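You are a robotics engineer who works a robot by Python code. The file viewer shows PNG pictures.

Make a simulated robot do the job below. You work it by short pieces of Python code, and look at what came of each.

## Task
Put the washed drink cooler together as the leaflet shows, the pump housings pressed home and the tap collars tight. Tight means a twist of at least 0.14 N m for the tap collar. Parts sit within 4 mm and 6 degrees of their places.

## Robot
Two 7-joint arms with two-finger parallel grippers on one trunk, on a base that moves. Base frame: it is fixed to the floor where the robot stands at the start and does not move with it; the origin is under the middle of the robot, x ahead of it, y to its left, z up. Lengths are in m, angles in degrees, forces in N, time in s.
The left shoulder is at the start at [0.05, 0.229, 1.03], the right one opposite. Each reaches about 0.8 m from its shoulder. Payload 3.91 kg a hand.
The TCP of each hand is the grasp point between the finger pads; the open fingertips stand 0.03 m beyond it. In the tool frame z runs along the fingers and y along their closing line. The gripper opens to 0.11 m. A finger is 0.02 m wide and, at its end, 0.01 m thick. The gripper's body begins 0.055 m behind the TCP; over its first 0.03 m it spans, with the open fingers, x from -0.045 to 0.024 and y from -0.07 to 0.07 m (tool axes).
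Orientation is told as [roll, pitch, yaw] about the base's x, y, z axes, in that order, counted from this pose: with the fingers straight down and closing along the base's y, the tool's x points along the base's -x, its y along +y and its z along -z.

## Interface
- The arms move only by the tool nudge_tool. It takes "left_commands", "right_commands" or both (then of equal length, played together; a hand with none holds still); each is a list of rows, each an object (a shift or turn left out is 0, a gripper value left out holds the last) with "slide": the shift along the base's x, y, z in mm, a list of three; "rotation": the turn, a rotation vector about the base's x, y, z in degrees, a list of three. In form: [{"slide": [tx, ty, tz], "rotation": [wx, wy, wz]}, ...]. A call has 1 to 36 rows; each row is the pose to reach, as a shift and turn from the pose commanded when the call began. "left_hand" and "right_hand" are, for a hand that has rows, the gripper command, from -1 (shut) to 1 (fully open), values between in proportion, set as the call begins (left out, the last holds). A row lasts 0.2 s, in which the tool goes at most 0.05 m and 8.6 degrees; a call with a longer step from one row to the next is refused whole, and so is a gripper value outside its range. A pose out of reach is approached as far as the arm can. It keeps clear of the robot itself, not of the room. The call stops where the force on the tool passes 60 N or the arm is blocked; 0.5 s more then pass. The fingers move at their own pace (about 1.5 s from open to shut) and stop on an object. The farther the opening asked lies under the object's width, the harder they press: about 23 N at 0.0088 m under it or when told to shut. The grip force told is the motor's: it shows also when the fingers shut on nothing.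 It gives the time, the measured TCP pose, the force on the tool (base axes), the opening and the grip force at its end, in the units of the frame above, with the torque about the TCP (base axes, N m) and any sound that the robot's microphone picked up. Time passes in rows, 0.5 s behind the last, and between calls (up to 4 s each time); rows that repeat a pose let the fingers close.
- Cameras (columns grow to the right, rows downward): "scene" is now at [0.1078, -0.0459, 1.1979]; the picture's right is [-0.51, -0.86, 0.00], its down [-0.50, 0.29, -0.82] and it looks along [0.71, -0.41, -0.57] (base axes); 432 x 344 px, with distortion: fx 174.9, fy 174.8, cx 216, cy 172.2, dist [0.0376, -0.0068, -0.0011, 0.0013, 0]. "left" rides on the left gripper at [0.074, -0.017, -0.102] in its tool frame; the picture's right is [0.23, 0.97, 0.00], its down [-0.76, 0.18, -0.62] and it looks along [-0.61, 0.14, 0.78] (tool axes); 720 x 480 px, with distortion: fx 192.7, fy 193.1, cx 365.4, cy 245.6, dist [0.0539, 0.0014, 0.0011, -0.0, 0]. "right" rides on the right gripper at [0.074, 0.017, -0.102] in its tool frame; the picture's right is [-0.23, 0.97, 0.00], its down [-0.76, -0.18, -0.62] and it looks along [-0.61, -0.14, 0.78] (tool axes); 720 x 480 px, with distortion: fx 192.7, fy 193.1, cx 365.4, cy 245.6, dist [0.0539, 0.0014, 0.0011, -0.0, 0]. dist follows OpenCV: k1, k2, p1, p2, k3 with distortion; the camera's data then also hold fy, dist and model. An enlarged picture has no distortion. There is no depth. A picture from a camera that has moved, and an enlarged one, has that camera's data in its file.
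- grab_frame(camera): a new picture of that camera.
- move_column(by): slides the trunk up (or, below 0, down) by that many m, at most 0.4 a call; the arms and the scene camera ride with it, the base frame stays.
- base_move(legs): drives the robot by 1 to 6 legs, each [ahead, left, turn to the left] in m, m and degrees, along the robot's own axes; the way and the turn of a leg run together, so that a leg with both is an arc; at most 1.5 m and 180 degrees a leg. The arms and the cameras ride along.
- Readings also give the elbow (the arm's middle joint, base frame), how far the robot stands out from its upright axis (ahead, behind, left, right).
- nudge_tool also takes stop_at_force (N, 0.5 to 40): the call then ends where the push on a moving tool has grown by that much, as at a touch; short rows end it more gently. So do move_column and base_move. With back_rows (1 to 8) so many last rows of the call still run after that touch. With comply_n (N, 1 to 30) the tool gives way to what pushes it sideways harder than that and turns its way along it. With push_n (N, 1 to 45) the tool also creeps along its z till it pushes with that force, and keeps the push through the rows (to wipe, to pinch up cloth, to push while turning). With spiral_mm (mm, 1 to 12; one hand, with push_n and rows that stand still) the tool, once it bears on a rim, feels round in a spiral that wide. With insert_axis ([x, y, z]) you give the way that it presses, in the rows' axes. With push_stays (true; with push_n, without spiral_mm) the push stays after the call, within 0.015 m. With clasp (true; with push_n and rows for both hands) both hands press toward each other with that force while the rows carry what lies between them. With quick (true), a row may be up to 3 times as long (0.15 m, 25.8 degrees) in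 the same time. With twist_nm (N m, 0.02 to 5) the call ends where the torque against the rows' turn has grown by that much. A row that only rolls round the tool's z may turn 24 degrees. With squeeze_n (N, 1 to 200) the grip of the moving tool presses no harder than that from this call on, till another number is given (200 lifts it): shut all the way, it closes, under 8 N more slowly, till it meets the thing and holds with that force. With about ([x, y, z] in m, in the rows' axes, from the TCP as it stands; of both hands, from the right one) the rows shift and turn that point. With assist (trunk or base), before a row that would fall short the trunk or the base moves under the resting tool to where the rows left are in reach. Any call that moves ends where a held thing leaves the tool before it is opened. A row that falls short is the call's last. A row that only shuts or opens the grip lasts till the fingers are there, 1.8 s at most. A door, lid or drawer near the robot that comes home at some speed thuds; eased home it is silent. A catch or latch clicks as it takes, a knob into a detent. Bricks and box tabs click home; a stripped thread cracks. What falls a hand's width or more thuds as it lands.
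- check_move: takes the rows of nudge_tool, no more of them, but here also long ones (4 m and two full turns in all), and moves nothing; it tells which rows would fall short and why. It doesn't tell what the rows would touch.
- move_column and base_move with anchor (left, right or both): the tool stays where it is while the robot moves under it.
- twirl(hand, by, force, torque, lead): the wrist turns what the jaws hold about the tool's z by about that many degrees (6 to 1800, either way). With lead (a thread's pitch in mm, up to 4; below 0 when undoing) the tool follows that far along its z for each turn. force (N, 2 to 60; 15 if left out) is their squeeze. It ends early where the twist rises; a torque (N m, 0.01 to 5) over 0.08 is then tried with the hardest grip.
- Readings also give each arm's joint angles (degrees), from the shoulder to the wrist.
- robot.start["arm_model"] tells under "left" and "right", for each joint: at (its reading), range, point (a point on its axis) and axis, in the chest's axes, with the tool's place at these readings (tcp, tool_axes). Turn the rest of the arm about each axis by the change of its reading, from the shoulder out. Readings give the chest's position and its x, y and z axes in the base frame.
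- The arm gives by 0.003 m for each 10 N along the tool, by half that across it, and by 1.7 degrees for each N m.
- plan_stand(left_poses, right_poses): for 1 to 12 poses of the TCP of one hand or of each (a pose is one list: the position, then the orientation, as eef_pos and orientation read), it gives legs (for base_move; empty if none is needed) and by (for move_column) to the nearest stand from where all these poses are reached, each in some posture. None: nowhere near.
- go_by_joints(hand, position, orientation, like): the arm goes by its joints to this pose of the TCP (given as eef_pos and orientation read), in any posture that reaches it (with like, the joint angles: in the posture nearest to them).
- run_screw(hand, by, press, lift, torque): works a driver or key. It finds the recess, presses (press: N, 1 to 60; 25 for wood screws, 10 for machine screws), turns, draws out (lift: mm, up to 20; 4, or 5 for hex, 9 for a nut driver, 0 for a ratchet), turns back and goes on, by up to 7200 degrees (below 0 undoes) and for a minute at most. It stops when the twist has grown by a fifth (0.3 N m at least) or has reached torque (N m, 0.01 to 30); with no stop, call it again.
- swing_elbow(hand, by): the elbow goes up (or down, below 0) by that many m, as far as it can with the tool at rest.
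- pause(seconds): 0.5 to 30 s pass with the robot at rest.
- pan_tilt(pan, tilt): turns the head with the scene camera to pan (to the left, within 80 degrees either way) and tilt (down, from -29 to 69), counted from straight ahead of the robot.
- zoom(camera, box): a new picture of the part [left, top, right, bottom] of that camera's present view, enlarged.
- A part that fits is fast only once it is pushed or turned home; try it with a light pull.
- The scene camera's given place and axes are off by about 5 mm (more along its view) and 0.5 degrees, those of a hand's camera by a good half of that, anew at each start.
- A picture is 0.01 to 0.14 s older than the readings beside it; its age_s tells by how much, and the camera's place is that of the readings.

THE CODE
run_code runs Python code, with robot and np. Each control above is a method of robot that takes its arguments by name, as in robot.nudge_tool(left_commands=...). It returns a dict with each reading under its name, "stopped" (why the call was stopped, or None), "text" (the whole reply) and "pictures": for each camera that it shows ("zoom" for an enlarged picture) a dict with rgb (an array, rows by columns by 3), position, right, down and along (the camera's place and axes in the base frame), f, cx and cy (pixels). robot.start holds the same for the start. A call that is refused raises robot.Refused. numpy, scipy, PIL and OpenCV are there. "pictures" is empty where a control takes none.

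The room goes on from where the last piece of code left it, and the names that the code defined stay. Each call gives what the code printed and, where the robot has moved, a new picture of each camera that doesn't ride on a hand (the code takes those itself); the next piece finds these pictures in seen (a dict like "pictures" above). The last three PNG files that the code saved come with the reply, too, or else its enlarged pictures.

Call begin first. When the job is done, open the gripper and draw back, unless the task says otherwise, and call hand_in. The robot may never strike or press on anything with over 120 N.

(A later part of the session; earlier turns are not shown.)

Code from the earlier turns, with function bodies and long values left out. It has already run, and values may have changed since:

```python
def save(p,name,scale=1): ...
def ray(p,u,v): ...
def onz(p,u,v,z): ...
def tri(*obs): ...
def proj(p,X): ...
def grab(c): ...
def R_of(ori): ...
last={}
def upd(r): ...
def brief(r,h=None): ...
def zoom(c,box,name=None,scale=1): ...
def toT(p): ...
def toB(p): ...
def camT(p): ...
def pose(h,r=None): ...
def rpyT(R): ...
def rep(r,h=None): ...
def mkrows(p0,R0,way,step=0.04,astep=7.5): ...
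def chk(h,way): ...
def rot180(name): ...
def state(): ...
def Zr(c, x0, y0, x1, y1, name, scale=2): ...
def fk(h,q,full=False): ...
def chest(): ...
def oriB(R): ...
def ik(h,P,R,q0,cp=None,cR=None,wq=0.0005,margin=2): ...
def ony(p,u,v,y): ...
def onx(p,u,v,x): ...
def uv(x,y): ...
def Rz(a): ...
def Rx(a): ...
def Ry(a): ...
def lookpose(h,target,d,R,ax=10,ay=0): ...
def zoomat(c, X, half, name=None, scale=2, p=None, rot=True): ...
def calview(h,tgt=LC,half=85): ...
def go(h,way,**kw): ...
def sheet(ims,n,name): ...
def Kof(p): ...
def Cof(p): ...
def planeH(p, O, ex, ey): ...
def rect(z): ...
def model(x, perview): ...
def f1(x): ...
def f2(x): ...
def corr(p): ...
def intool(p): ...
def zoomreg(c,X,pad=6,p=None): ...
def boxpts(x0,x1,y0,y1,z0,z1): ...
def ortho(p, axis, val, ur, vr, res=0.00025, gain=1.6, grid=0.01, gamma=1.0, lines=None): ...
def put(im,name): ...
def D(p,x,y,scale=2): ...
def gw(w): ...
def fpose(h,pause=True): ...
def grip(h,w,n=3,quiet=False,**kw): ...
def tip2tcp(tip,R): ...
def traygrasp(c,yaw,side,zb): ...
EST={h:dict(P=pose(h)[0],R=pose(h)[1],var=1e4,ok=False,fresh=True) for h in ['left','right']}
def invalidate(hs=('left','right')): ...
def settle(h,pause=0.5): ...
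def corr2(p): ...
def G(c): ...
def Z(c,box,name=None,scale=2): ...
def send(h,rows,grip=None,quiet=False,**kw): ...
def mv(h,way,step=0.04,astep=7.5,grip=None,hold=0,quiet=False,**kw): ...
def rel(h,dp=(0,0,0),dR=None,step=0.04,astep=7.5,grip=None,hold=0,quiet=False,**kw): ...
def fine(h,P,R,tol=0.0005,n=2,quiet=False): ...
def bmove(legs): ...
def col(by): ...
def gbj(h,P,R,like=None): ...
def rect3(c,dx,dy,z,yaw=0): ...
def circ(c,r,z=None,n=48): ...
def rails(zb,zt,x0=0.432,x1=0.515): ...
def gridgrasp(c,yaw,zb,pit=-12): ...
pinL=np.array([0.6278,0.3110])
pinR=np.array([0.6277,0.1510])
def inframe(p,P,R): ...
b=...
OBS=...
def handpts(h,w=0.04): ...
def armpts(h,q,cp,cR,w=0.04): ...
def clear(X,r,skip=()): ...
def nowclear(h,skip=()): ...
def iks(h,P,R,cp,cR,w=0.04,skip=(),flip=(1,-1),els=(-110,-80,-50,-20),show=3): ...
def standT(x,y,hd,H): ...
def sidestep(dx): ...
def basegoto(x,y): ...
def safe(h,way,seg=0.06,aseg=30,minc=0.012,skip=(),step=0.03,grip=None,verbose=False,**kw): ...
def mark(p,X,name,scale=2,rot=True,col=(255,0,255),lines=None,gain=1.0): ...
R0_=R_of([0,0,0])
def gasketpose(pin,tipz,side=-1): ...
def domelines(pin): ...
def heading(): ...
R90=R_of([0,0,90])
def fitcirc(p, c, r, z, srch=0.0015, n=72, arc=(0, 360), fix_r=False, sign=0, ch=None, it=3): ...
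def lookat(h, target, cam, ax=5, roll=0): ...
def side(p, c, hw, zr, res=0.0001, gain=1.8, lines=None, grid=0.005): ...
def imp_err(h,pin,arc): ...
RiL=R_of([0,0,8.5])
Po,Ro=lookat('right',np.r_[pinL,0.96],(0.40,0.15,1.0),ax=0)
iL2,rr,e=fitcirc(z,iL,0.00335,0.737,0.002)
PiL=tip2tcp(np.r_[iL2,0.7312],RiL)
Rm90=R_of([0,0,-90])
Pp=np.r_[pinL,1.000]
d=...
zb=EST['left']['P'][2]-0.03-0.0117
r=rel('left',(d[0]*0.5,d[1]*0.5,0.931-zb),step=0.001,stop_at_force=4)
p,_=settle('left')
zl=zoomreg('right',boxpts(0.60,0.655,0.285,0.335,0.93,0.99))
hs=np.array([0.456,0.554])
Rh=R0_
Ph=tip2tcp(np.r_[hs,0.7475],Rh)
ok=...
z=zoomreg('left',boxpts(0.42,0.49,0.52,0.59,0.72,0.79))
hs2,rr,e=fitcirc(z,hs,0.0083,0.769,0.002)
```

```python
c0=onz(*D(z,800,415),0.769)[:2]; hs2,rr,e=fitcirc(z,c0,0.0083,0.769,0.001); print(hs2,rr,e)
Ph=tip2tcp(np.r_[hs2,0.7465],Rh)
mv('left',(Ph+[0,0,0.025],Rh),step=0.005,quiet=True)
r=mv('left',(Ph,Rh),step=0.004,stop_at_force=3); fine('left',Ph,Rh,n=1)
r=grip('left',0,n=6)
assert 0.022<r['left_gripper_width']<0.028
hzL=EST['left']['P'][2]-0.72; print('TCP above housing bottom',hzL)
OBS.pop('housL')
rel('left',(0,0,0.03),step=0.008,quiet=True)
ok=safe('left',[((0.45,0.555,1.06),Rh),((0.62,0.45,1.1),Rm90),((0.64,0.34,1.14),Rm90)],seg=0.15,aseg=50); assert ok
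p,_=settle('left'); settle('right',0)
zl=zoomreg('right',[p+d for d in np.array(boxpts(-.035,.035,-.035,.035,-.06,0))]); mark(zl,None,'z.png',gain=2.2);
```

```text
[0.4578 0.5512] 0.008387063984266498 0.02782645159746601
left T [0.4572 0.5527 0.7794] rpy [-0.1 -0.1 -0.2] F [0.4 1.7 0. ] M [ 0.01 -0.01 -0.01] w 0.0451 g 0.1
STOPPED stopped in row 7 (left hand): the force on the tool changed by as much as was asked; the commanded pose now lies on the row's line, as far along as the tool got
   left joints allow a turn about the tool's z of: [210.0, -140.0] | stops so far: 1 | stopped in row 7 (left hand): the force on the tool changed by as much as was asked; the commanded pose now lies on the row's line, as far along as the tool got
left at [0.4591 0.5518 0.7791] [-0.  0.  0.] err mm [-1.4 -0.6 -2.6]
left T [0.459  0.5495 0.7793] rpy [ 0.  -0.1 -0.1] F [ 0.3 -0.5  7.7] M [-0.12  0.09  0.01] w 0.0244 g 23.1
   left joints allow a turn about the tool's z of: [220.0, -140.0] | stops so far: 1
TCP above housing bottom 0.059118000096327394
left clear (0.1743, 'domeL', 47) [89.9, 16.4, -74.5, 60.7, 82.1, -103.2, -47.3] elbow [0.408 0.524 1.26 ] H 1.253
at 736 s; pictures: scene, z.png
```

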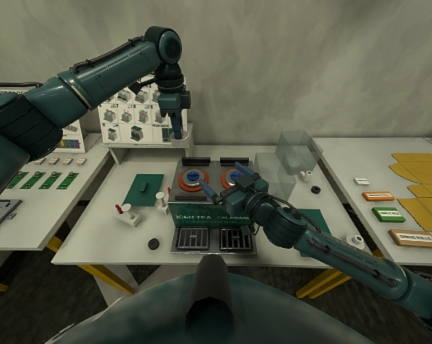

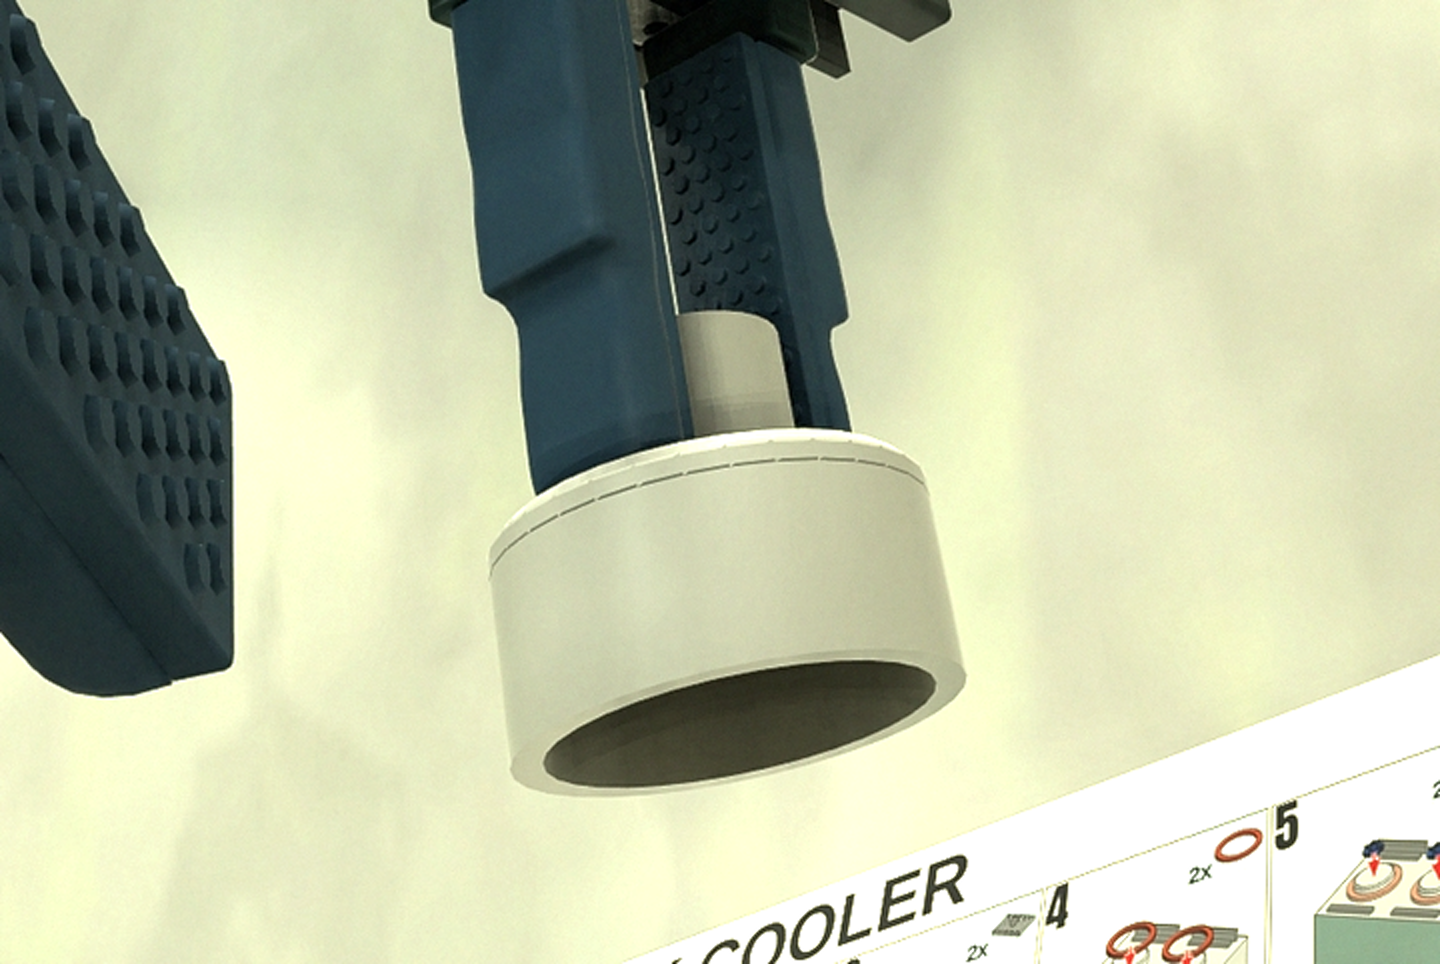

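```python
Pp=np.r_[pinL+[0,0.002],0.958+hzL]
ok=safe('left',[((Pp[0],Pp[1],1.08),Rm90),(Pp,Rm90)],seg=0.15,step=0.02); assert ok
p,_=fine('left',Pp,Rm90)
zl=zoomreg('right',boxpts(0.59,0.665,0.275,0.35,0.93,1.02)); put(side(zl,pinL,0.045,(0.92,1.025),res=0.000125),'o.png')
z=zoomreg('left',[np.r_[pinL,0]+d for d in np.array(boxpts(-.05,.05,-.05,.05,0.91,1.0))])
c,rr,e=fitcirc(z,pinL+[0,0.002],0.0388,0.932,0.0028,arc=(20,160),fix_r=True); print('dome',c,rr,e,p)
mark(z,None,'z.png',gain=1.5,lines=[circ(c,rr,0.932),circ(p,0.030,0.958),circ(p,0.0083,0.958+0.049)]);
```

```text
left clear (0.0574, 'domeL', 50) [80.4, 14.9, -81.2, 62.7, 79.1, -91.4, -43.7] elbow [0.405 0.516 1.204] H 1.252
left at [0.628  0.3132 1.0171] [  0.2  -0.  -89.9] err mm [-0.2 -0.2  0. ]
view heading 34.4 left dir [-0.56  0.83]
dome [0.6276 0.3128] 0.0388 0.04240100954910279 [0.628  0.3132 1.0171]
at 741 s; pictures: scene, o.png, z.png
```

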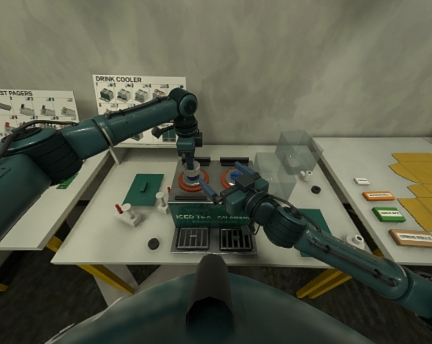

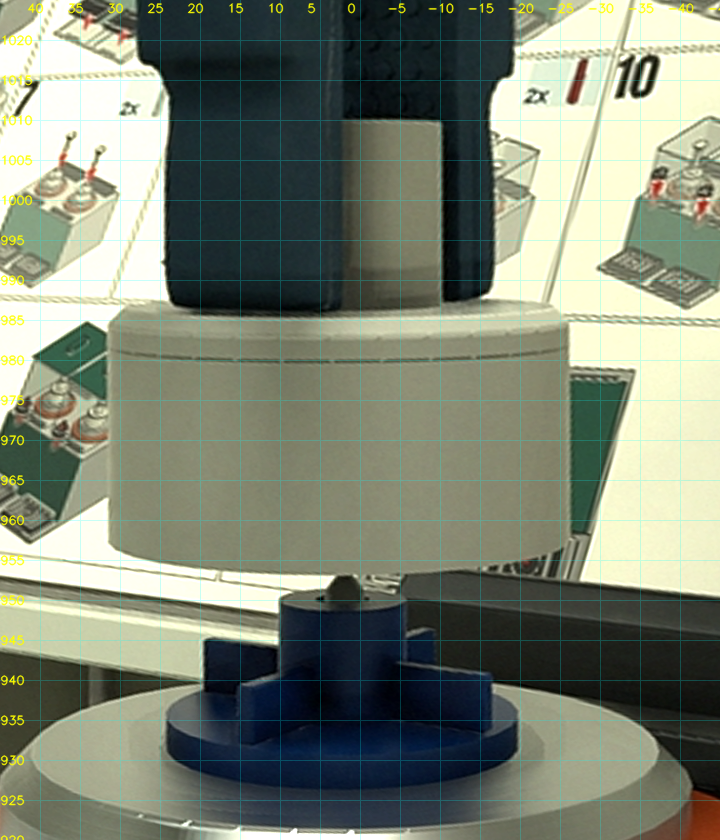

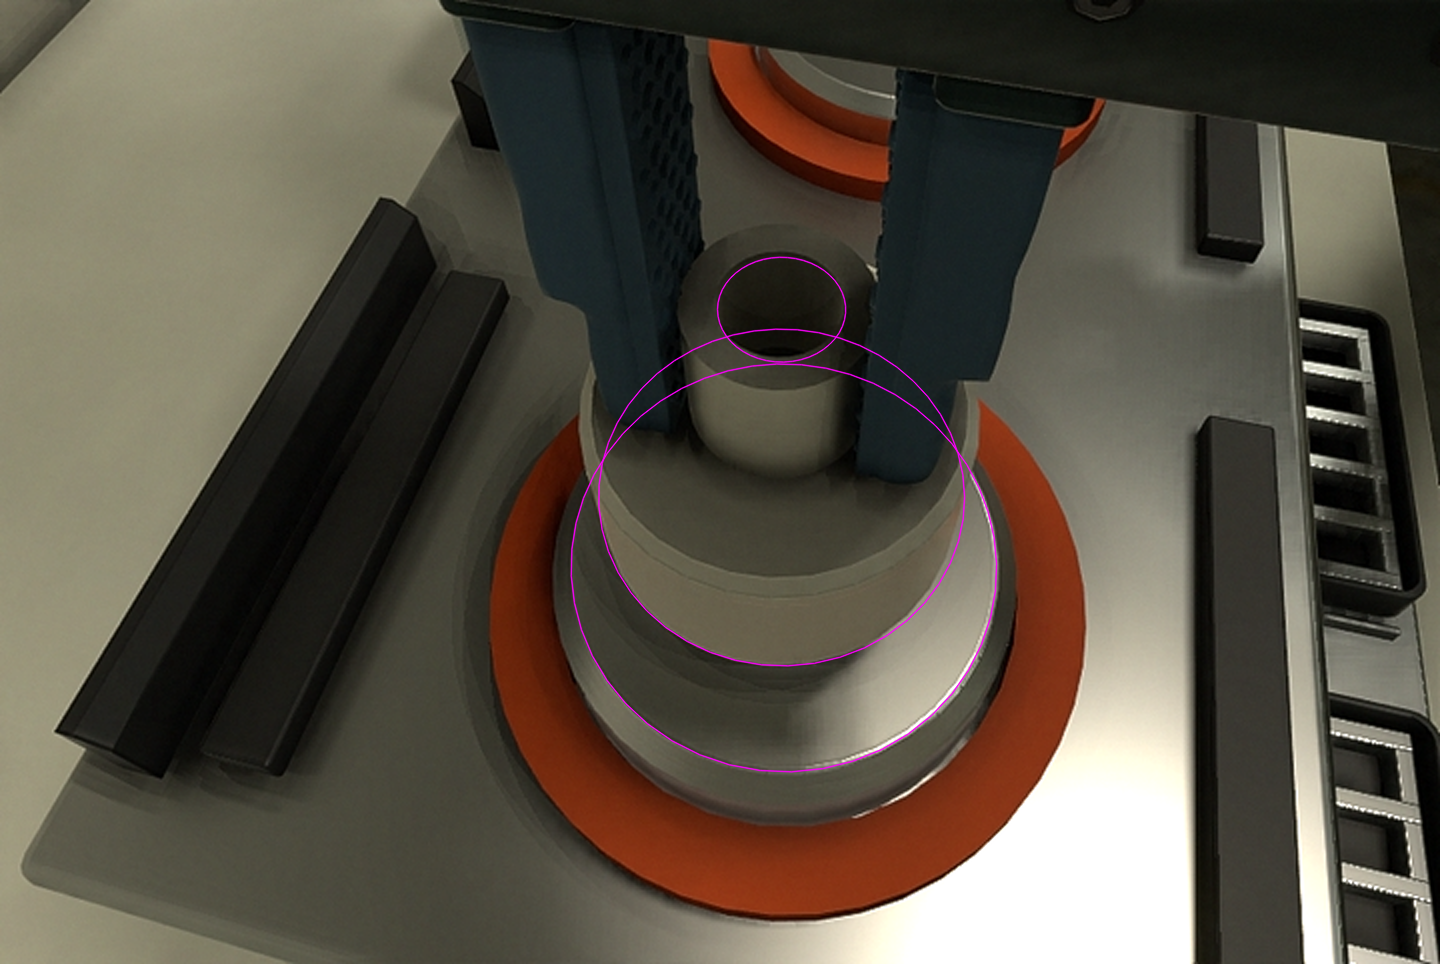

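```python
r=rel('left',(0.0001,-0.0005,-0.029),step=0.001,stop_at_force=3)
p,_=settle('left'); print('housing bottom z',p[2]-hzL)
zl=zoomreg('right',boxpts(0.59,0.665,0.275,0.35,0.93,1.0)); put(side(zl,pinL,0.045,(0.92,1.0),res=0.000125),'o.png')
```

```text
left T [0.6274 0.3133 0.9907] rpy [  0.1   0.  -89.9] F [-0.2 -0.9  0.3] M [-0.02  0.07  0.02] w 0.0243 g 23.3
STOPPED stopped in row 30 (left hand): the force on the tool changed by as much as was asked; the commanded pose now lies on the row's line, as far along as the tool got
   left joints allow a turn about the tool's z of: [120.0, -220.0] | heard: snap | stops so far: 1 | stopped in row 30 (left hand): the force on the tool changed by as much as was asked; the commanded pose now lies on the row's line, as far along as the tool got
housing bottom z 0.9321543278649723
view heading 34.4 left dir [-0.56  0.83]
at 748 s; pictures: scene, o.png
```

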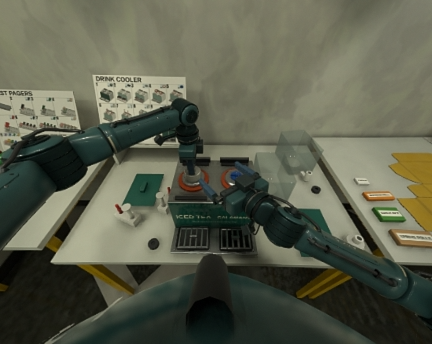

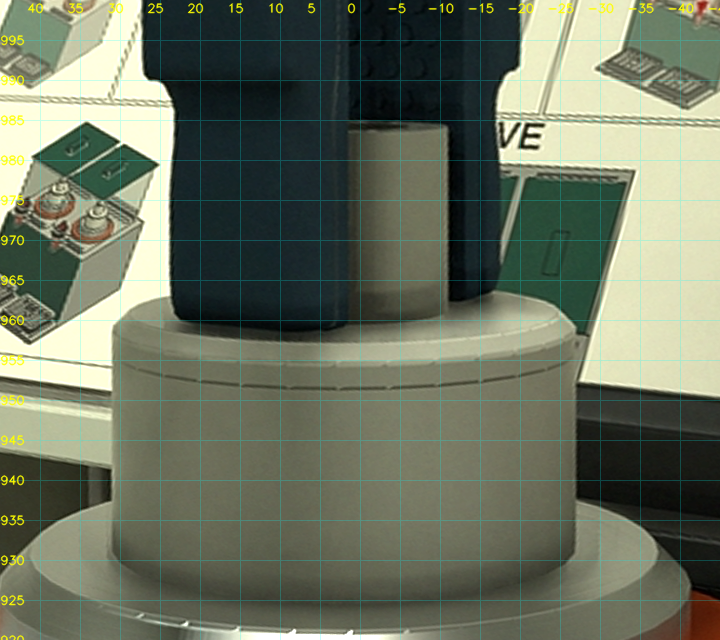

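```python
r=rel('left',hold=8,push_n=18)
r=robot.pause(seconds=0.6); rep(r,'left'); invalidate(['left'])
p,_=settle('left'); print('housing bottom z',p[2]-hzL)
```

```text
left T [0.6274 0.3133 0.9907] rpy [  0.2   0.  -89.9] F [-1.7  0.4 17.2] M [ 0.06  0.23 -0.03] w 0.0243 g 23.3
   left joints allow a turn about the tool's z of: [120.0, -220.0] | stops so far: 1
left T [0.6274 0.3133 0.9907] rpy [  0.2   0.  -89.9] F [-2.1 -0.8 16.8] M [ 0.12  0.27 -0.03] w 0.0243 g 23.1
   stops so far: 1
housing bottom z 0.9321410418387648
at 751 s; pictures: scene
```

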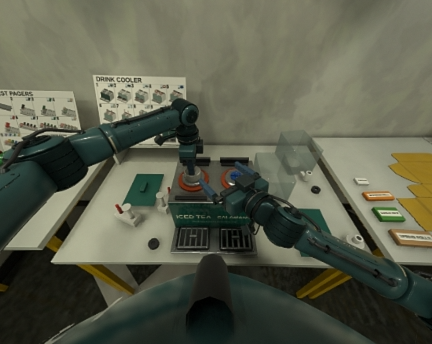

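```python
def force(h,t=1.0):
    r=robot.pause(seconds=t); upd(r); return toT(r[h+'_contact_force']),toT(r[h+'_moment'])
def pulltest(h,lim=-2.5,n=10,st=0.001):
    for i in range(n):
        rel(h,(0,0,st),quiet=True); F,M=force(h,0.8); print(i,'z',pose(h)[0][2].round(4),'F',F.round(1),[l for l in last['text'].split('\n') if 'heard' in l])
        if F[2]<lim: return True
    return False
print(pulltest('left',n=9))
```

```text
0 z 0.9907 F [-4.2  1.8 17.8] []
1 z 0.9907 F [-1.6  1.  14.7] []
2 z 0.9907 F [-1.6  0.8 12.9] []
3 z 0.9907 F [-3.4  0.6 11. ] []
4 z 0.9907 F [-1.6 -0.1 10.3] []
5 z 0.9907 F [-0.2  0.4  7.8] []
6 z 0.9907 F [-3.1  0.6  5.9] []
7 z 0.9907 F [-0.2  0.3  4.9] []
8 z 0.9907 F [-0.9  0.3  3.5] []
False
at 762 s; pictures: scene
```

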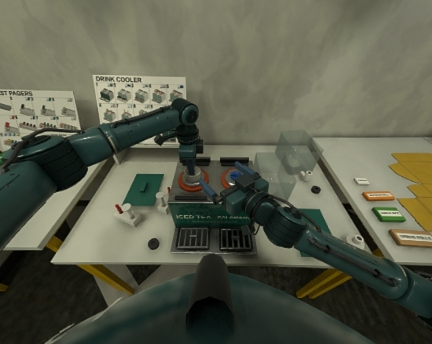

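```python
print(pulltest('left',n=6))
```

```text
0 z 0.9907 F [ 0.3 -0.7  2. ] []
1 z 0.9907 F [ 0.9 -0.2  0.9] []
2 z 0.9907 F [-3.  -0.  -2.2] []
3 z 0.9907 F [-2.5 -0.6 -3.8] []
True
at 766 s; pictures: scene
```

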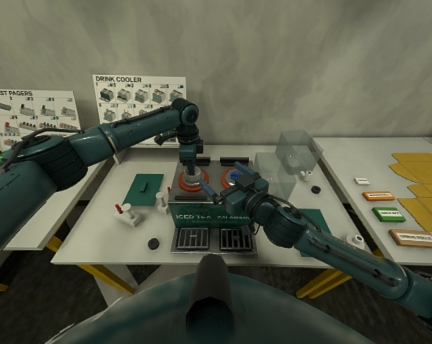

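```python
rel('left',(0,0,-0.002),quiet=True); grip('left',0.045,n=3); invalidate(['left']); settle('left')
rel('left',(0,0,0.06),step=0.015,quiet=True)
OBS['housingL']=(0.598,0.658,0.283,0.343,0.93,0.985)
hr=np.array([0.479,-0.287]); Ph=tip2tcp(np.r_[hr,0.7502],R0_)
safe('left',[((0.6,0.42,1.1),R_of([0,-10,-60]))],seg=0.15,aseg=50,grip=1)
ok=safe('right',[((0.48,0.05,1.1),R_of([0,-40,20])),((0.48,-0.27,1.0),R0_),(Ph+[0,0,0.14],R0_)],seg=0.15,aseg=50,grip=gw(0.045),skip=('housR',)); assert ok
settle('right')
z=zoomreg('right',boxpts(0.44,0.52,-0.37,-0.25,0.72,0.79))
put(ortho(z,'z',0.772,(-0.38,-0.24),(0.43,0.53),res=0.0002,gain=1.5),'o.png')
q,e,ea=ik('right',Ph,R0_,last['right_joint angles']); print(q,e,clear(*armpts('right',q,*chest(),0.045),('housR',)))
```

```text
left T [0.6287 0.3125 0.9907] rpy [  0.1  -0.1 -90.1] F [-0.1 -0.1  1. ] M [0.01 0.01 0.01] w 0.0452 g 0.1
   left joints allow a turn about the tool's z of: [120.0, -220.0] | stops so far: 1
left clear (0.1255, 'housingL', 47) [80.1, 38.8, -69.5, 85.3, 83.5, -94.0, -16.2] elbow [0.357 0.635 1.221] H 1.256
right clear (0.0961, 'rtable', 47) [36.0, 73.5, -48.1, 82.8, 78.1, -78.0, 6.2] elbow [ 0.19  -0.299  1.177] H 1.251
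[ 30.1516  59.6791 -52.4791  63.7876  72.7271 -63.2948  -0.6103] 8.676263199621587e-07 (0.0168, 'rtable', 1)
at 779 s; pictures: scene, o.png
```

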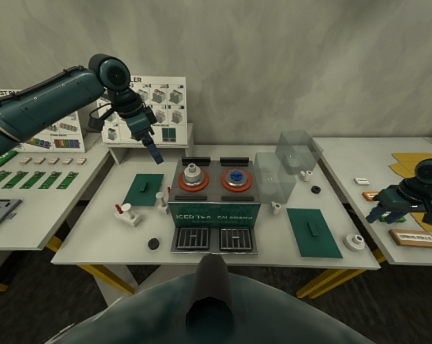

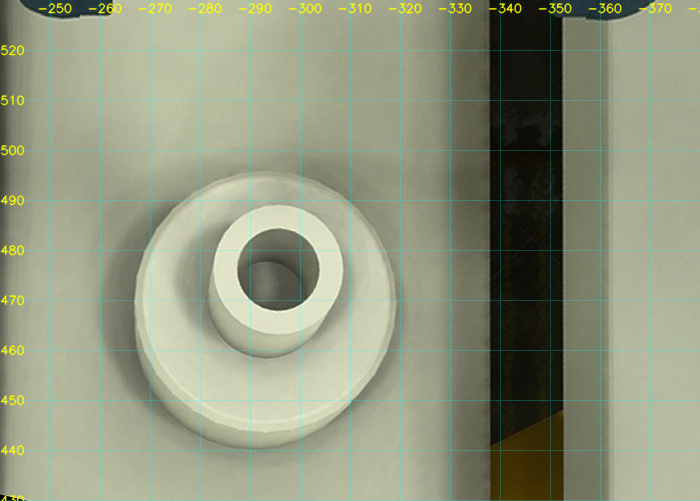

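```python
hr,rr,e=fitcirc(z,(0.4762,-0.2953),0.0083,0.772,0.001); print(hr,rr,e)
Ph=tip2tcp(np.r_[hr,0.7502],R0_)
ok=safe('right',[(Ph+[0,0,0.03],R0_)],seg=0.06,step=0.02,skip=('housR',),stop_at_force=8); assert ok
fine('right',Ph+[0,0,0.03],R0_)
z=zoomreg('right',boxpts(0.44,0.51,-0.33,-0.26,0.72,0.79)); hr2,rr,e=fitcirc(z,hr,0.0083,0.772,0.002); print(hr2,rr,e); assert abs(rr-0.0083)<0.0004
Ph=tip2tcp(np.r_[hr2,0.7502],R0_)
r=mv('right',(Ph,R0_),step=0.004,stop_at_force=3); p,_=settle('right'); print((p-Ph)*1000)
r=grip('right',0,n=6)
assert 0.022<r['right_gripper_width']<0.028
hzR=EST['right']['P'][2]-0.72; print('TCP above housing bottom',hzR)
OBS.pop('housR')
rel('right',(0,0,0.03),step=0.008,quiet=True)
Pp=np.r_[0.6265,0.1527,0.959+hzR]
ok=safe('right',[((0.476,-0.29,1.06),R0_),((0.6,-0.05,1.1),R90),((Pp[0],Pp[1],1.08),R90),(Pp,R90)],seg=0.15,aseg=50); assert ok
Po,Ro=lookat('left',np.r_[pinR,0.96],(0.39,0.30,1.01),ax=0)
ok=safe('left',[((0.5,0.42,1.1),Ro),(Po,Ro)],seg=0.15,aseg=45)
p,_=fine('right',Pp,R90); settle('left',0)
zl=zoomreg('left',boxpts(0.59,0.665,0.115,0.19,0.93,1.02)); put(side(zl,pinR,0.045,(0.92,1.025),res=0.000125),'o.png')
z=zoomreg('right',[np.r_[pinR,0]+d for d in np.array(boxpts(-.05,.05,-.05,.05,0.91,1.0))])
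c,rr,e=fitcirc(z,Pp[:2],0.0388,0.932,0.0028,arc=(200,340),fix_r=True); print('dome',c,rr,e,p)
b,rb,eb=fitcirc(z,p[:2],0.0083,p[2]-hzR+0.052,0.002); print('bore',b,rb,eb)
mark(z,None,'z.png',gain=1.5,lines=[circ(c,rr,0.932),circ(b,0.029,p[2]-hzR),circ(b,0.0083,p[2]-hzR+0.052)]);
```

```text
[ 0.4762 -0.2956] 0.008203172632716737 0.0209867946288858
HALT before [ 0.4762 -0.2956  0.8102] (0.0101, 'rtable', 47) [ 30.  64. -51.  69.  74. -66.   0.]
Traceback (most recent call last):
  File "code106", line 4, in <module>
    ok=safe('right',[(Ph+[0,0,0.03],R0_)],seg=0.06,step=0.02,skip=('housR',),stop_at_force=8); assert ok
                                                                                                      ^^
AssertionError
at 782 s; pictures: scene
```

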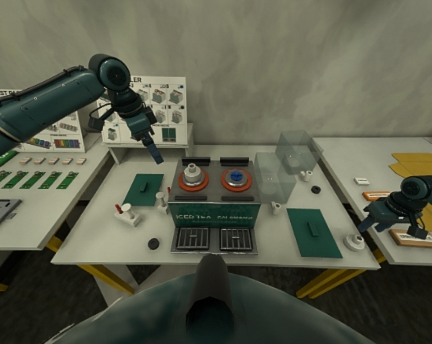

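```python
ok=safe('right',[(Ph+[0,0,0.03],R0_)],seg=0.06,step=0.015,skip=('housR',),minc=0.005,grip=gw(0.039),stop_at_force=6); assert ok
fine('right',Ph+[0,0,0.03],R0_)
z=zoomreg('right',boxpts(0.44,0.51,-0.33,-0.26,0.72,0.79)); hr2,rr,e=fitcirc(z,hr,0.0083,0.772,0.002); print(hr2,rr,e); assert abs(rr-0.0083)<0.0004
Ph=tip2tcp(np.r_[hr2,0.7502],R0_)
r=mv('right',(Ph,R0_),step=0.004,stop_at_force=3); p,_=settle('right'); print((p-Ph)*1000)
r=grip('right',0,n=6)
assert 0.022<r['right_gripper_width']<0.028
hzR=EST['right']['P'][2]-0.72; print('TCP above housing bottom',hzR)
OBS.pop('housR')
rel('right',(0,0.005,0.06),step=0.008,quiet=True)
Pp=np.r_[0.6265,0.1527,0.959+hzR]
ok=safe('right',[((0.476,-0.29,1.06),R0_),((0.6,-0.05,1.1),R90),((Pp[0],Pp[1],1.08),R90),(Pp,R90)],seg=0.15,aseg=50); assert ok
Po,Ro=lookat('left',np.r_[pinR,0.96],(0.39,0.30,1.01),ax=0)
ok=safe('left',[((0.5,0.42,1.1),Ro),(Po,Ro)],seg=0.15,aseg=45)
p,_=fine('right',Pp,R90); settle('left',0)
zl=zoomreg('left',boxpts(0.59,0.665,0.115,0.19,0.93,1.02)); put(side(zl,pinR,0.045,(0.92,1.025),res=0.000125),'o.png')
z=zoomreg('right',[np.r_[pinR,0]+d for d in np.array(boxpts(-.05,.05,-.05,.05,0.91,1.0))])
c,rr,e=fitcirc(z,Pp[:2],0.0388,0.932,0.0028,arc=(200,340),fix_r=True); print('dome',c,rr,e,p)
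b,rb,eb=fitcirc(z,p[:2],0.0083,p[2]-hzR+0.052,0.002); print('bore',b,rb,eb)
mark(z,None,'z.png',gain=1.5,lines=[circ(c,rr,0.932),circ(b,0.029,p[2]-hzR),circ(b,0.0083,p[2]-hzR+0.052)]);
```

```text
right clear (0.0146, 'rtable', 47) [30.2, 63.5, -50.6, 68.3, 74.0, -66.1, -0.3] elbow [ 0.204 -0.279  1.125] H 1.251
right at [ 0.4761 -0.2957  0.8099] [ 0.2 -0.3 -0.2] err mm [0.1 0.2 0.3]
[ 0.4773 -0.2949] 0.008186731509898479 0.023807415793268484
right T [ 0.4779 -0.2945  0.7794] rpy [ 0.2  0.1 -0.1] F [0.7 0.6 0.4] M [-0.04  0.    0.01] w 0.0386 g 0.0
   right joints allow a turn about the tool's z of: [180.0, -170.0] | stops so far: 1
[0.0566 0.3112 0.0616]
right T [ 0.4781 -0.2942  0.7798] rpy [-0.3  0.2 -0.1] F [ 0.4 -0.6  0.2] M [ 0.01 -0.03 -0.03] w 0.024 g 22.9
   right joints allow a turn about the tool's z of: [180.0, -170.0] | stops so far: 1
TCP above housing bottom 0.0602616372105903
right clear (0.0588, 'domeR', 50) [74.8, 13.7, -71.0, 64.4, 69.7, -96.7, -42.3] elbow [ 0.409 -0.059  1.18 ] H 1.254
left clear (0.0981, 'housingL', 50) [24.1, 36.3, -57.0, 130.8, -14.2, -46.7, 53.3] elbow [0.22  0.621 1.02 ] H 1.251
right at [0.6262 0.1529 1.0191] [ 0.1 -0.  90.2] err mm [ 0.3 -0.2  0.2]
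view heading -31.6 left dir [0.52 0.85]
dome [0.6276 0.1521] 0.0388 0.06825121168100273 [0.6262 0.1529 1.0191]
bore [0.6261 0.1526] 0.008142783039455898 0.037421278707819645
at 810 s; pictures: scene, o.png, z.png
```

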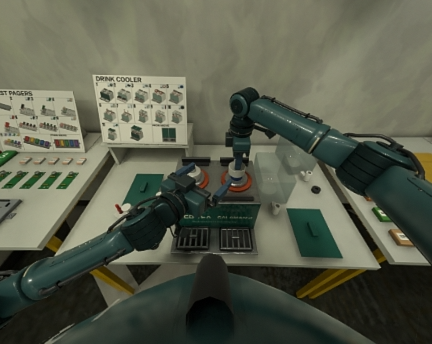

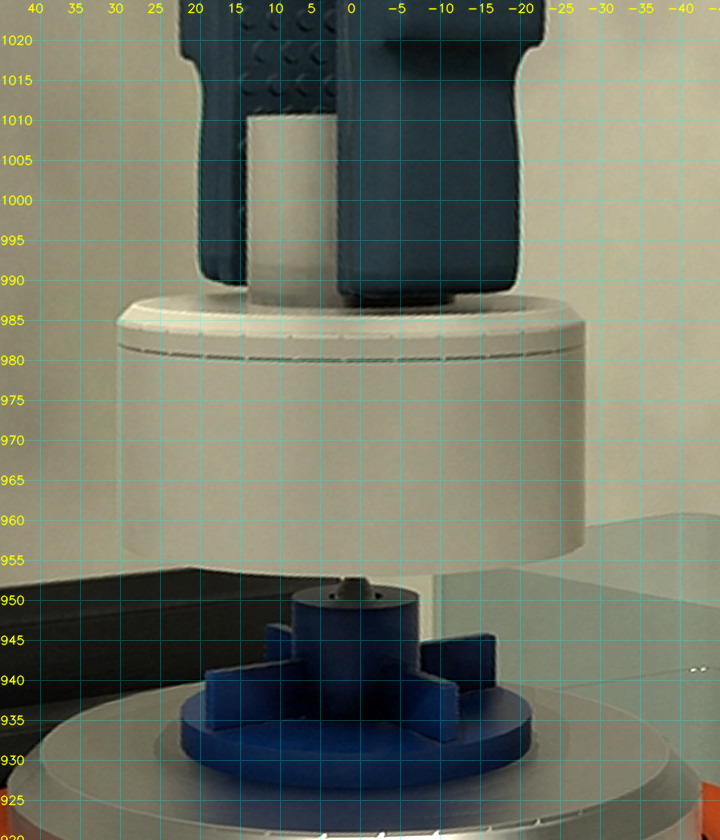

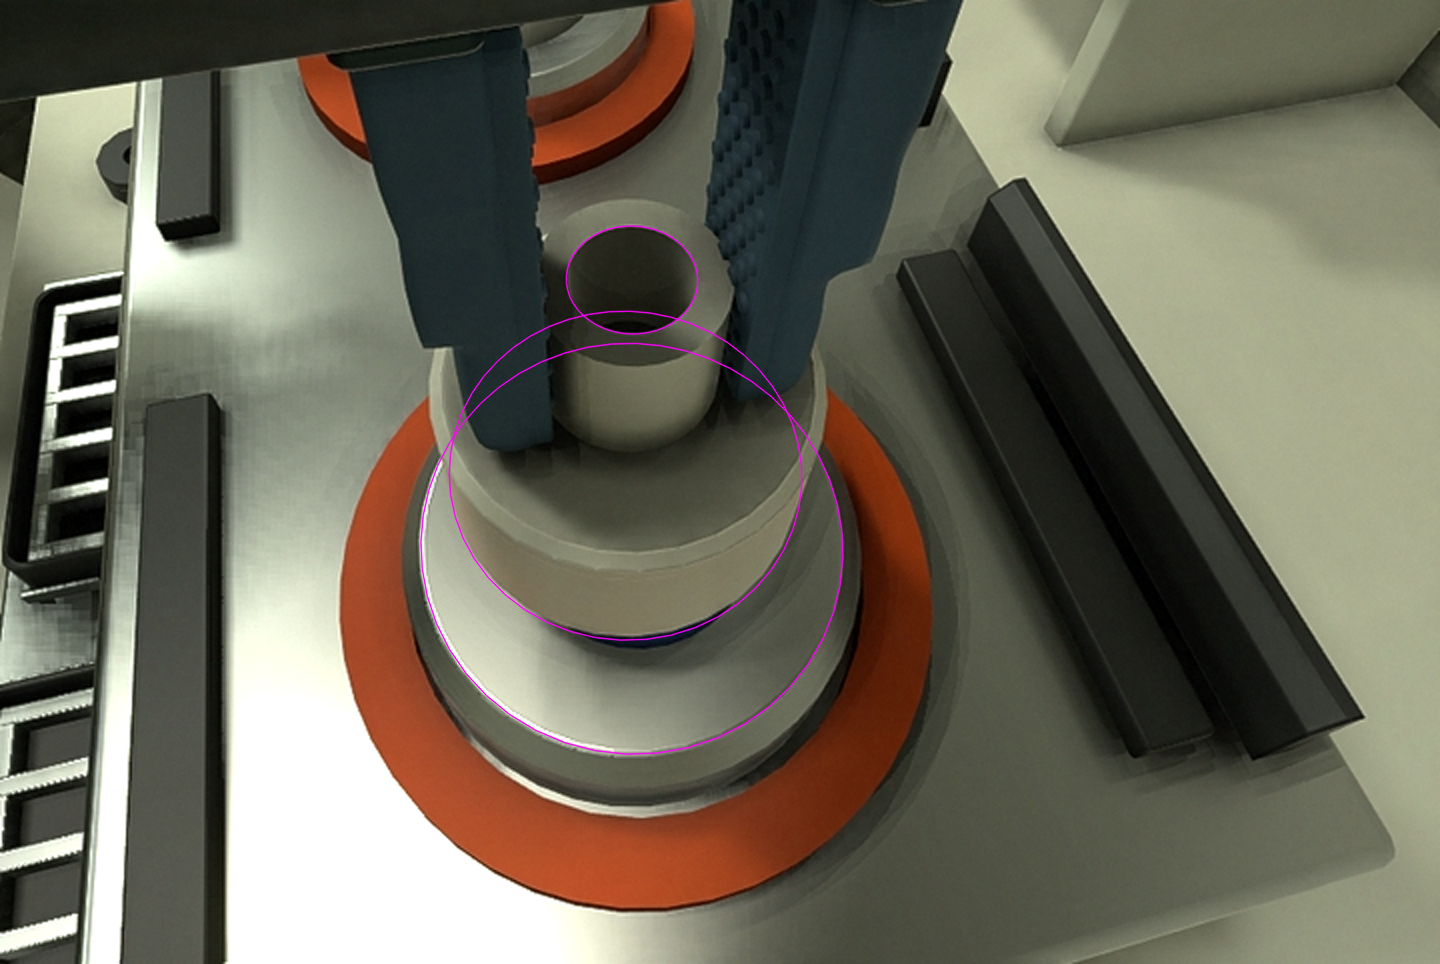

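```python
rel('right',(0.0012,-0.0011,-0.004),step=0.002,hold=1,quiet=True)
r=rel('right',(0,0,-0.026),step=0.001,stop_at_force=3)
p,_=settle('right'); print('housing bottom z',p[2]-hzR)
zl=zoomreg('left',boxpts(0.59,0.665,0.115,0.19,0.93,1.0)); put(side(zl,pinR,0.045,(0.92,1.0),res=0.000125),'o.png')
if abs(p[2]-hzR-0.932)<0.002:
    r=rel('right',hold=8,push_n=15)
    print(pulltest('right',n=16))
```

```text
right T [0.6284 0.1521 0.993 ] rpy [-0.1  0.1 90.1] F [-0.3 -2.8  0.2] M [-0.03 -0.05 -0.02] w 0.024 g 23.2
STOPPED stopped in row 26 (right hand): the force on the tool changed by as much as was asked; the commanded pose now lies on the row's line, as far along as the tool got
   right joints allow a turn about the tool's z of: [250.0, -130.0] | heard: snap | stops so far: 1 | stopped in row 26 (right hand): the force on the tool changed by as much as was asked; the commanded pose now lies on the row's line, as far along as the tool got
housing bottom z 0.9325552173544869
view heading -31.6 left dir [0.52 0.85]
right T [0.6284 0.1521 0.993 ] rpy [-0.   0.1 89.9] F [-1.5 -4.4 14.1] M [-0.11  0.1  -0.05] w 0.024 g 23.0
   right joints allow a turn about the tool's z of: [250.0, -130.0] | stops so far: 1
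0 z 0.993 F [-2.7 -4.7 12.2] []
1 z 0.993 F [-3.9 -4.3 14. ] []
2 z 0.993 F [-1.6 -3.1  9.8] []
3 z 0.993 F [-0.8 -3.9  6.4] []
4 z 0.993 F [-3.8 -3.6  8.3] []
5 z 0.993 F [-3.4 -3.8  6.2] []
6 z 0.993 F [-3.  -1.9  1.9] []
7 z 0.993 F [-3.8 -3.2  1.4] []
8 z 0.993 F [-0.4 -2.9 -3. ] []
True
at 830 s; pictures: scene, o.png
```

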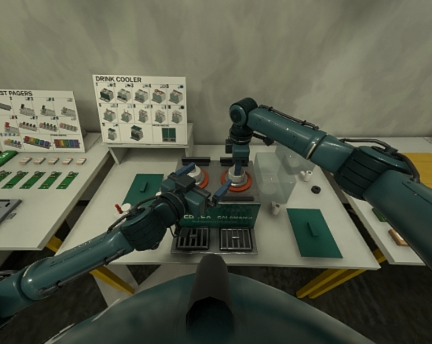

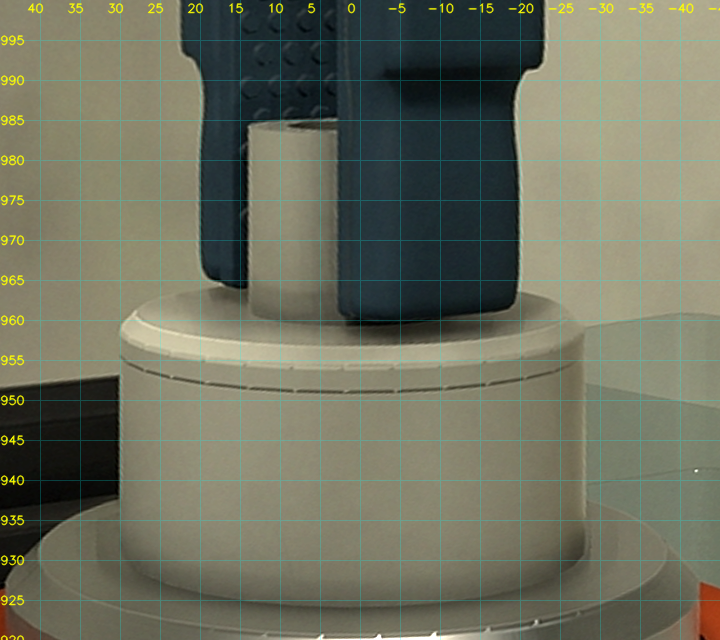

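```python
rel('right',(0,0,-0.002)); grip('right',0.045,n=3); invalidate(['right']); settle('right'); rel('right',(0,0,0.06),step=0.015)
OBS['housingR']=(0.598,0.658,0.122,0.182,0.93,0.985)
state()
print(OBS)
import inspect
```

```text
right T [0.6284 0.1521 0.993 ] rpy [ 0.1  0.1 89.9] F [-1.6 -3.4  1.6] M [-0.09  0.01 -0.06] w 0.024 g 22.9
   right joints allow a turn about the tool's z of: [250.0, -130.0] | stops so far: 1
right T [0.6281 0.1528 0.9913] rpy [ 0.1  0.1 89.9] F [-0.4  0.8  0.1] M [-0.    0.04  0.02] w 0.0452 g 0.1
   right joints allow a turn about the tool's z of: [250.0, -130.0] | stops so far: 1
right T [0.6301 0.153  1.0504] rpy [-0.   0.1 89.9] F [-0.5  0.6  0.1] M [ 0.02 -0.01  0.01] w 0.0452 g 0.1
   right joints allow a turn about the tool's z of: [220.0, -130.0] | stops so far: 1
{'cooler': (0.523, 0.741, 0.071, 0.391, 0.72, 0.917), 'stops': (0.724, 0.741, 0.088, 0.374, 0.9, 0.94), 'domeL': (0.585, 0.671, 0.268, 0.354, 0.9, 0.953), 'domeR': (0.585, 0.671, 0.108, 0.194, 0.9, 0.953), 'trays': (0.42, 0.523, 0.071, 0.391, 0.72, 0.768), 'table': (0.399, 1.11, -0.35, 0.815, 0.69, 0.722), 'shelf': (0.888, 1.12, 0.369, 0.83, 0.72, 0.885), 'leaf1': (0.9, 1.12, 0.375, 0.81, 0.88, 0.98), 'leaf2': (0.935, 1.12, 0.375, 0.81, 0.98, 1.08), 'leaf3': (0.99, 1.12, 0.375, 0.81, 1.08, 1.19), 'ltable': (0.4, 1.12, 0.8, 2.0, 0.7, 0.845), 'rtable': (0.39, 1.12, -2, -0.348, 0.7, 0.82), 'wall': (1.12, 2, -2, 2, 0, 3), 'bowl1': (0.645, 0.855, -0.105, 0.045, 0.72, 0.875), 'tap1': (0.59, 0.65, -0.05, -0.015, 0.72, 0.78), 'bowl2': (0.845, 1.08, -0.31, -0.12, 0.72, 0.875), 'tap2': (0.8, 0.86, -0.26, -0.22, 0.72, 0.78), 'tubeA': (0.535, 0.595, 0.55, 0.635, 0.72, 0.835), 'tubeB': (0.595, 0.685, 0.425, 0.475, 0.72, 0.835), 'lid1': (0.63, 0.836, 0.51, 0.656, 0.72, 0.732), 'lid1h':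 (0.7, 0.762, 0.571, 0.595, 0.72, 0.752), 'collarL': (0.44, 0.48, 0.445, 0.485, 0.72, 0.737), 'lid2': (0.423, 0.627, -0.232, -0.088, 0.72, 0.732), 'lid2h': (0.495, 0.555, -0.172, -0.148, 0.72, 0.752), 'housingL': (0.598, 0.658, 0.283, 0.343, 0.93, 0.985), 'housingR': (0.598, 0.658, 0.122, 0.182, 0.93, 0.985)}
at 834 s; pictures: scene
```

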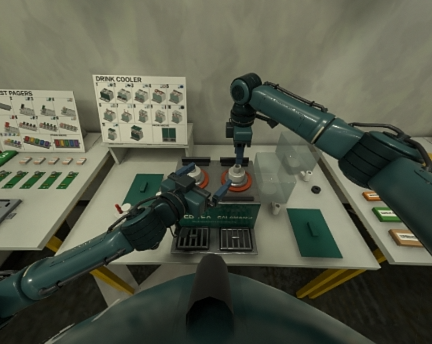

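```python
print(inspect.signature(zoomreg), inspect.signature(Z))
for h in ['left','right']:
    print(h,pose(h), rpyT(pose(h)[1]))
print(chest(), heading())
p=Z('scene',[92,72,196,146]) if False else None
r=robot.zoom(camera='scene',box=[88,70,192,148])
```

```text
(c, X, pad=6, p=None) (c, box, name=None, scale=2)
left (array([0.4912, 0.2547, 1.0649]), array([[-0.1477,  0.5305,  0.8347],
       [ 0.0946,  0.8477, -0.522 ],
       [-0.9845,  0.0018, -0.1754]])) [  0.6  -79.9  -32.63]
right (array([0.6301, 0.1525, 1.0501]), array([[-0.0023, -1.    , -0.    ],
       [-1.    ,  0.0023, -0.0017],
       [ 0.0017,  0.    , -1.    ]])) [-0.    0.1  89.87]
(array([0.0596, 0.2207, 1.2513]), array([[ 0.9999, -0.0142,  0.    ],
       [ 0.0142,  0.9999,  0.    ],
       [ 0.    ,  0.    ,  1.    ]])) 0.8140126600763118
at 834 s; pictures: 1434_zoom.png
```

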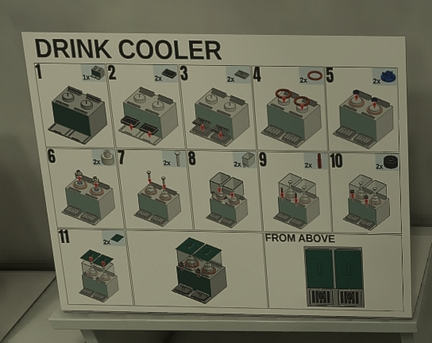

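```python
P,R=pose('left')
ok=safe('left',[(np.array([0.42,0.40,1.05]),R_of([0,-50,-10])),(np.array([0.47,0.52,0.93]),R_of([0,-30,0]))],verbose=True)
print(ok)
p=G('left'); mark(p,None,'a.png')
```

```text
NOT MOVED: left hand would fall short: row 2, 3 (row 2: joint 4 at its end (1 is at the shoulder); short by 0.079 m and 17.0 degrees; another posture of the arm reaches the last pose; with assist the robot looks for a place from which the rows are in reach)
False
at 834 s; pictures: scene, a.png
```

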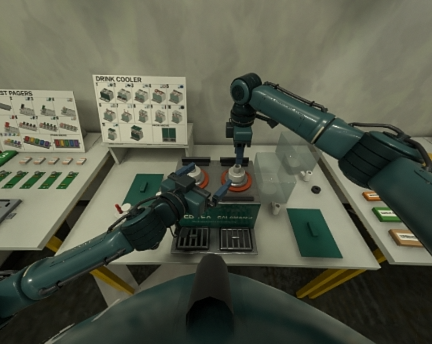

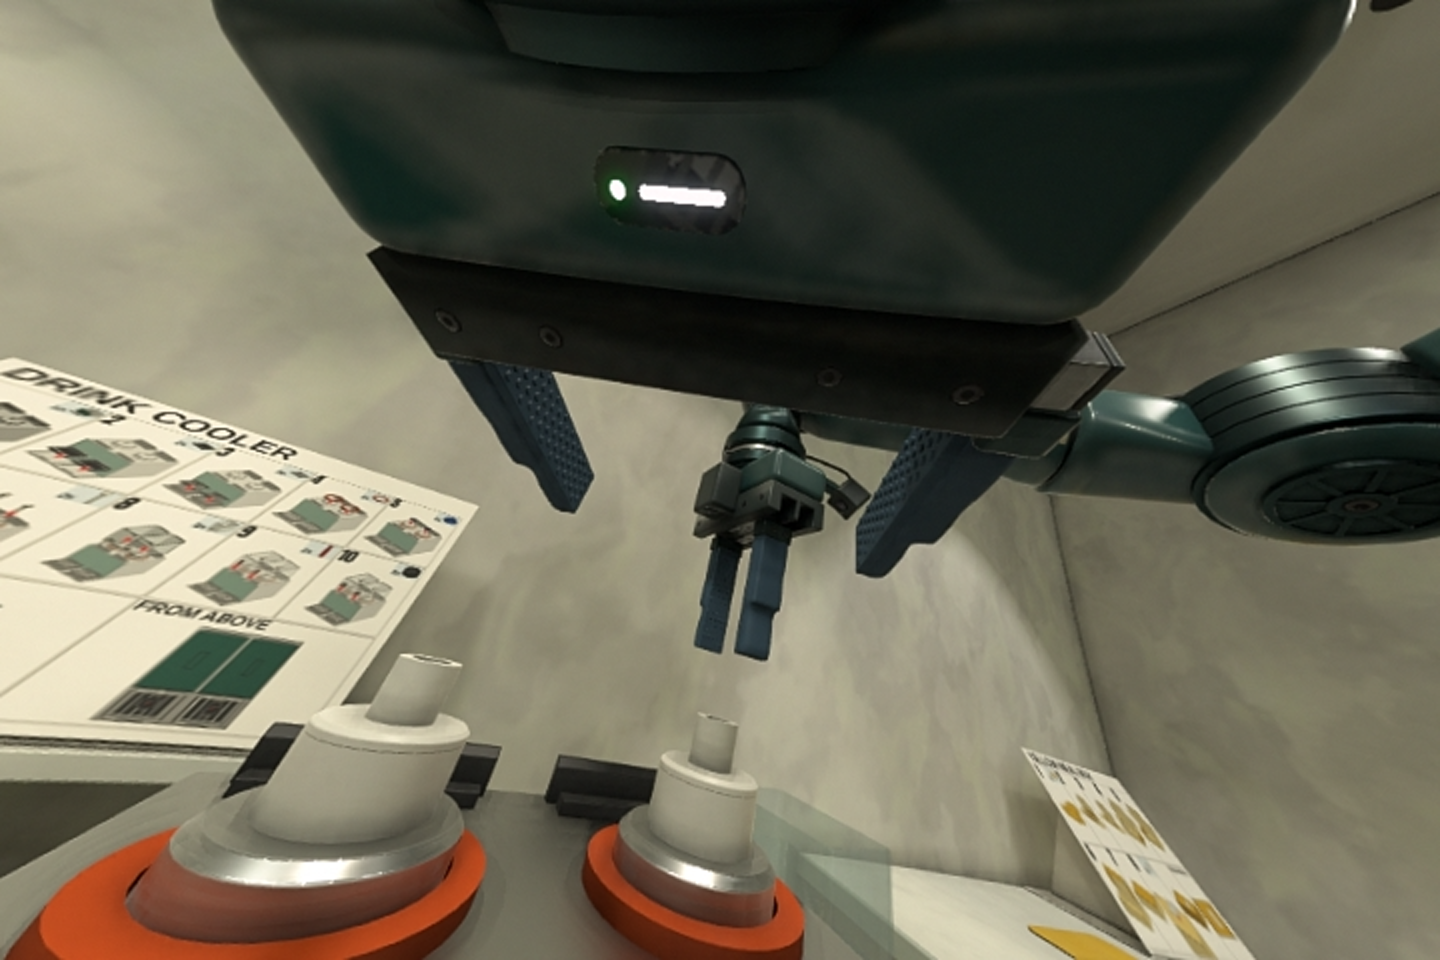

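```python
ok=safe('left',[(np.array([0.52,0.42,1.04]),R_of([0,-50,-15])),(np.array([0.52,0.52,0.93]),R_of([0,-30,0]))],verbose=True)
print(ok)
if ok:
    p=G('left'); mark(p,None,'a.png')
```

```text
[0.501 0.31  1.057] (0.0932, 'housingL', 50) [26.9, 44.0, -53.4, 133.9, -0.4, -54.5, 52.5] [0.221 0.656 1.05 ]
[0.51  0.365 1.048] (0.1148, 'housingL', 50) [31.0, 52.0, -50.4, 134.1, 14.7, -60.3, 52.0] [0.218 0.686 1.084]
[0.52 0.42 1.04] (0.1032, 'housingL', 47) [34.3, 57.6, -47.7, 131.4, 28.4, -65.8, 49.6] [0.217 0.706 1.112]
[0.52  0.453 1.003] (0.0796, 'cooler', 47) [33.0, 60.5, -49.0, 127.3, 31.6, -65.0, 50.9] [0.204 0.715 1.124]
[0.52  0.487 0.967] (0.0513, 'cooler', 47) [31.5, 61.2, -49.5, 121.4, 35.2, -65.3, 50.3] [0.197 0.716 1.119]
[0.52 0.52 0.93] (0.0569, 'cooler', 47) [30.6, 61.0, -49.9, 114.9, 38.9, -66.3, 49.5] [0.198 0.717 1.115]
left clear (0.0569, 'cooler', 47) [30.6, 61.0, -49.9, 114.9, 38.9, -66.3, 49.5] elbow [0.198 0.717 1.115] H 1.252
True
at 839 s; pictures: scene, a.png
```

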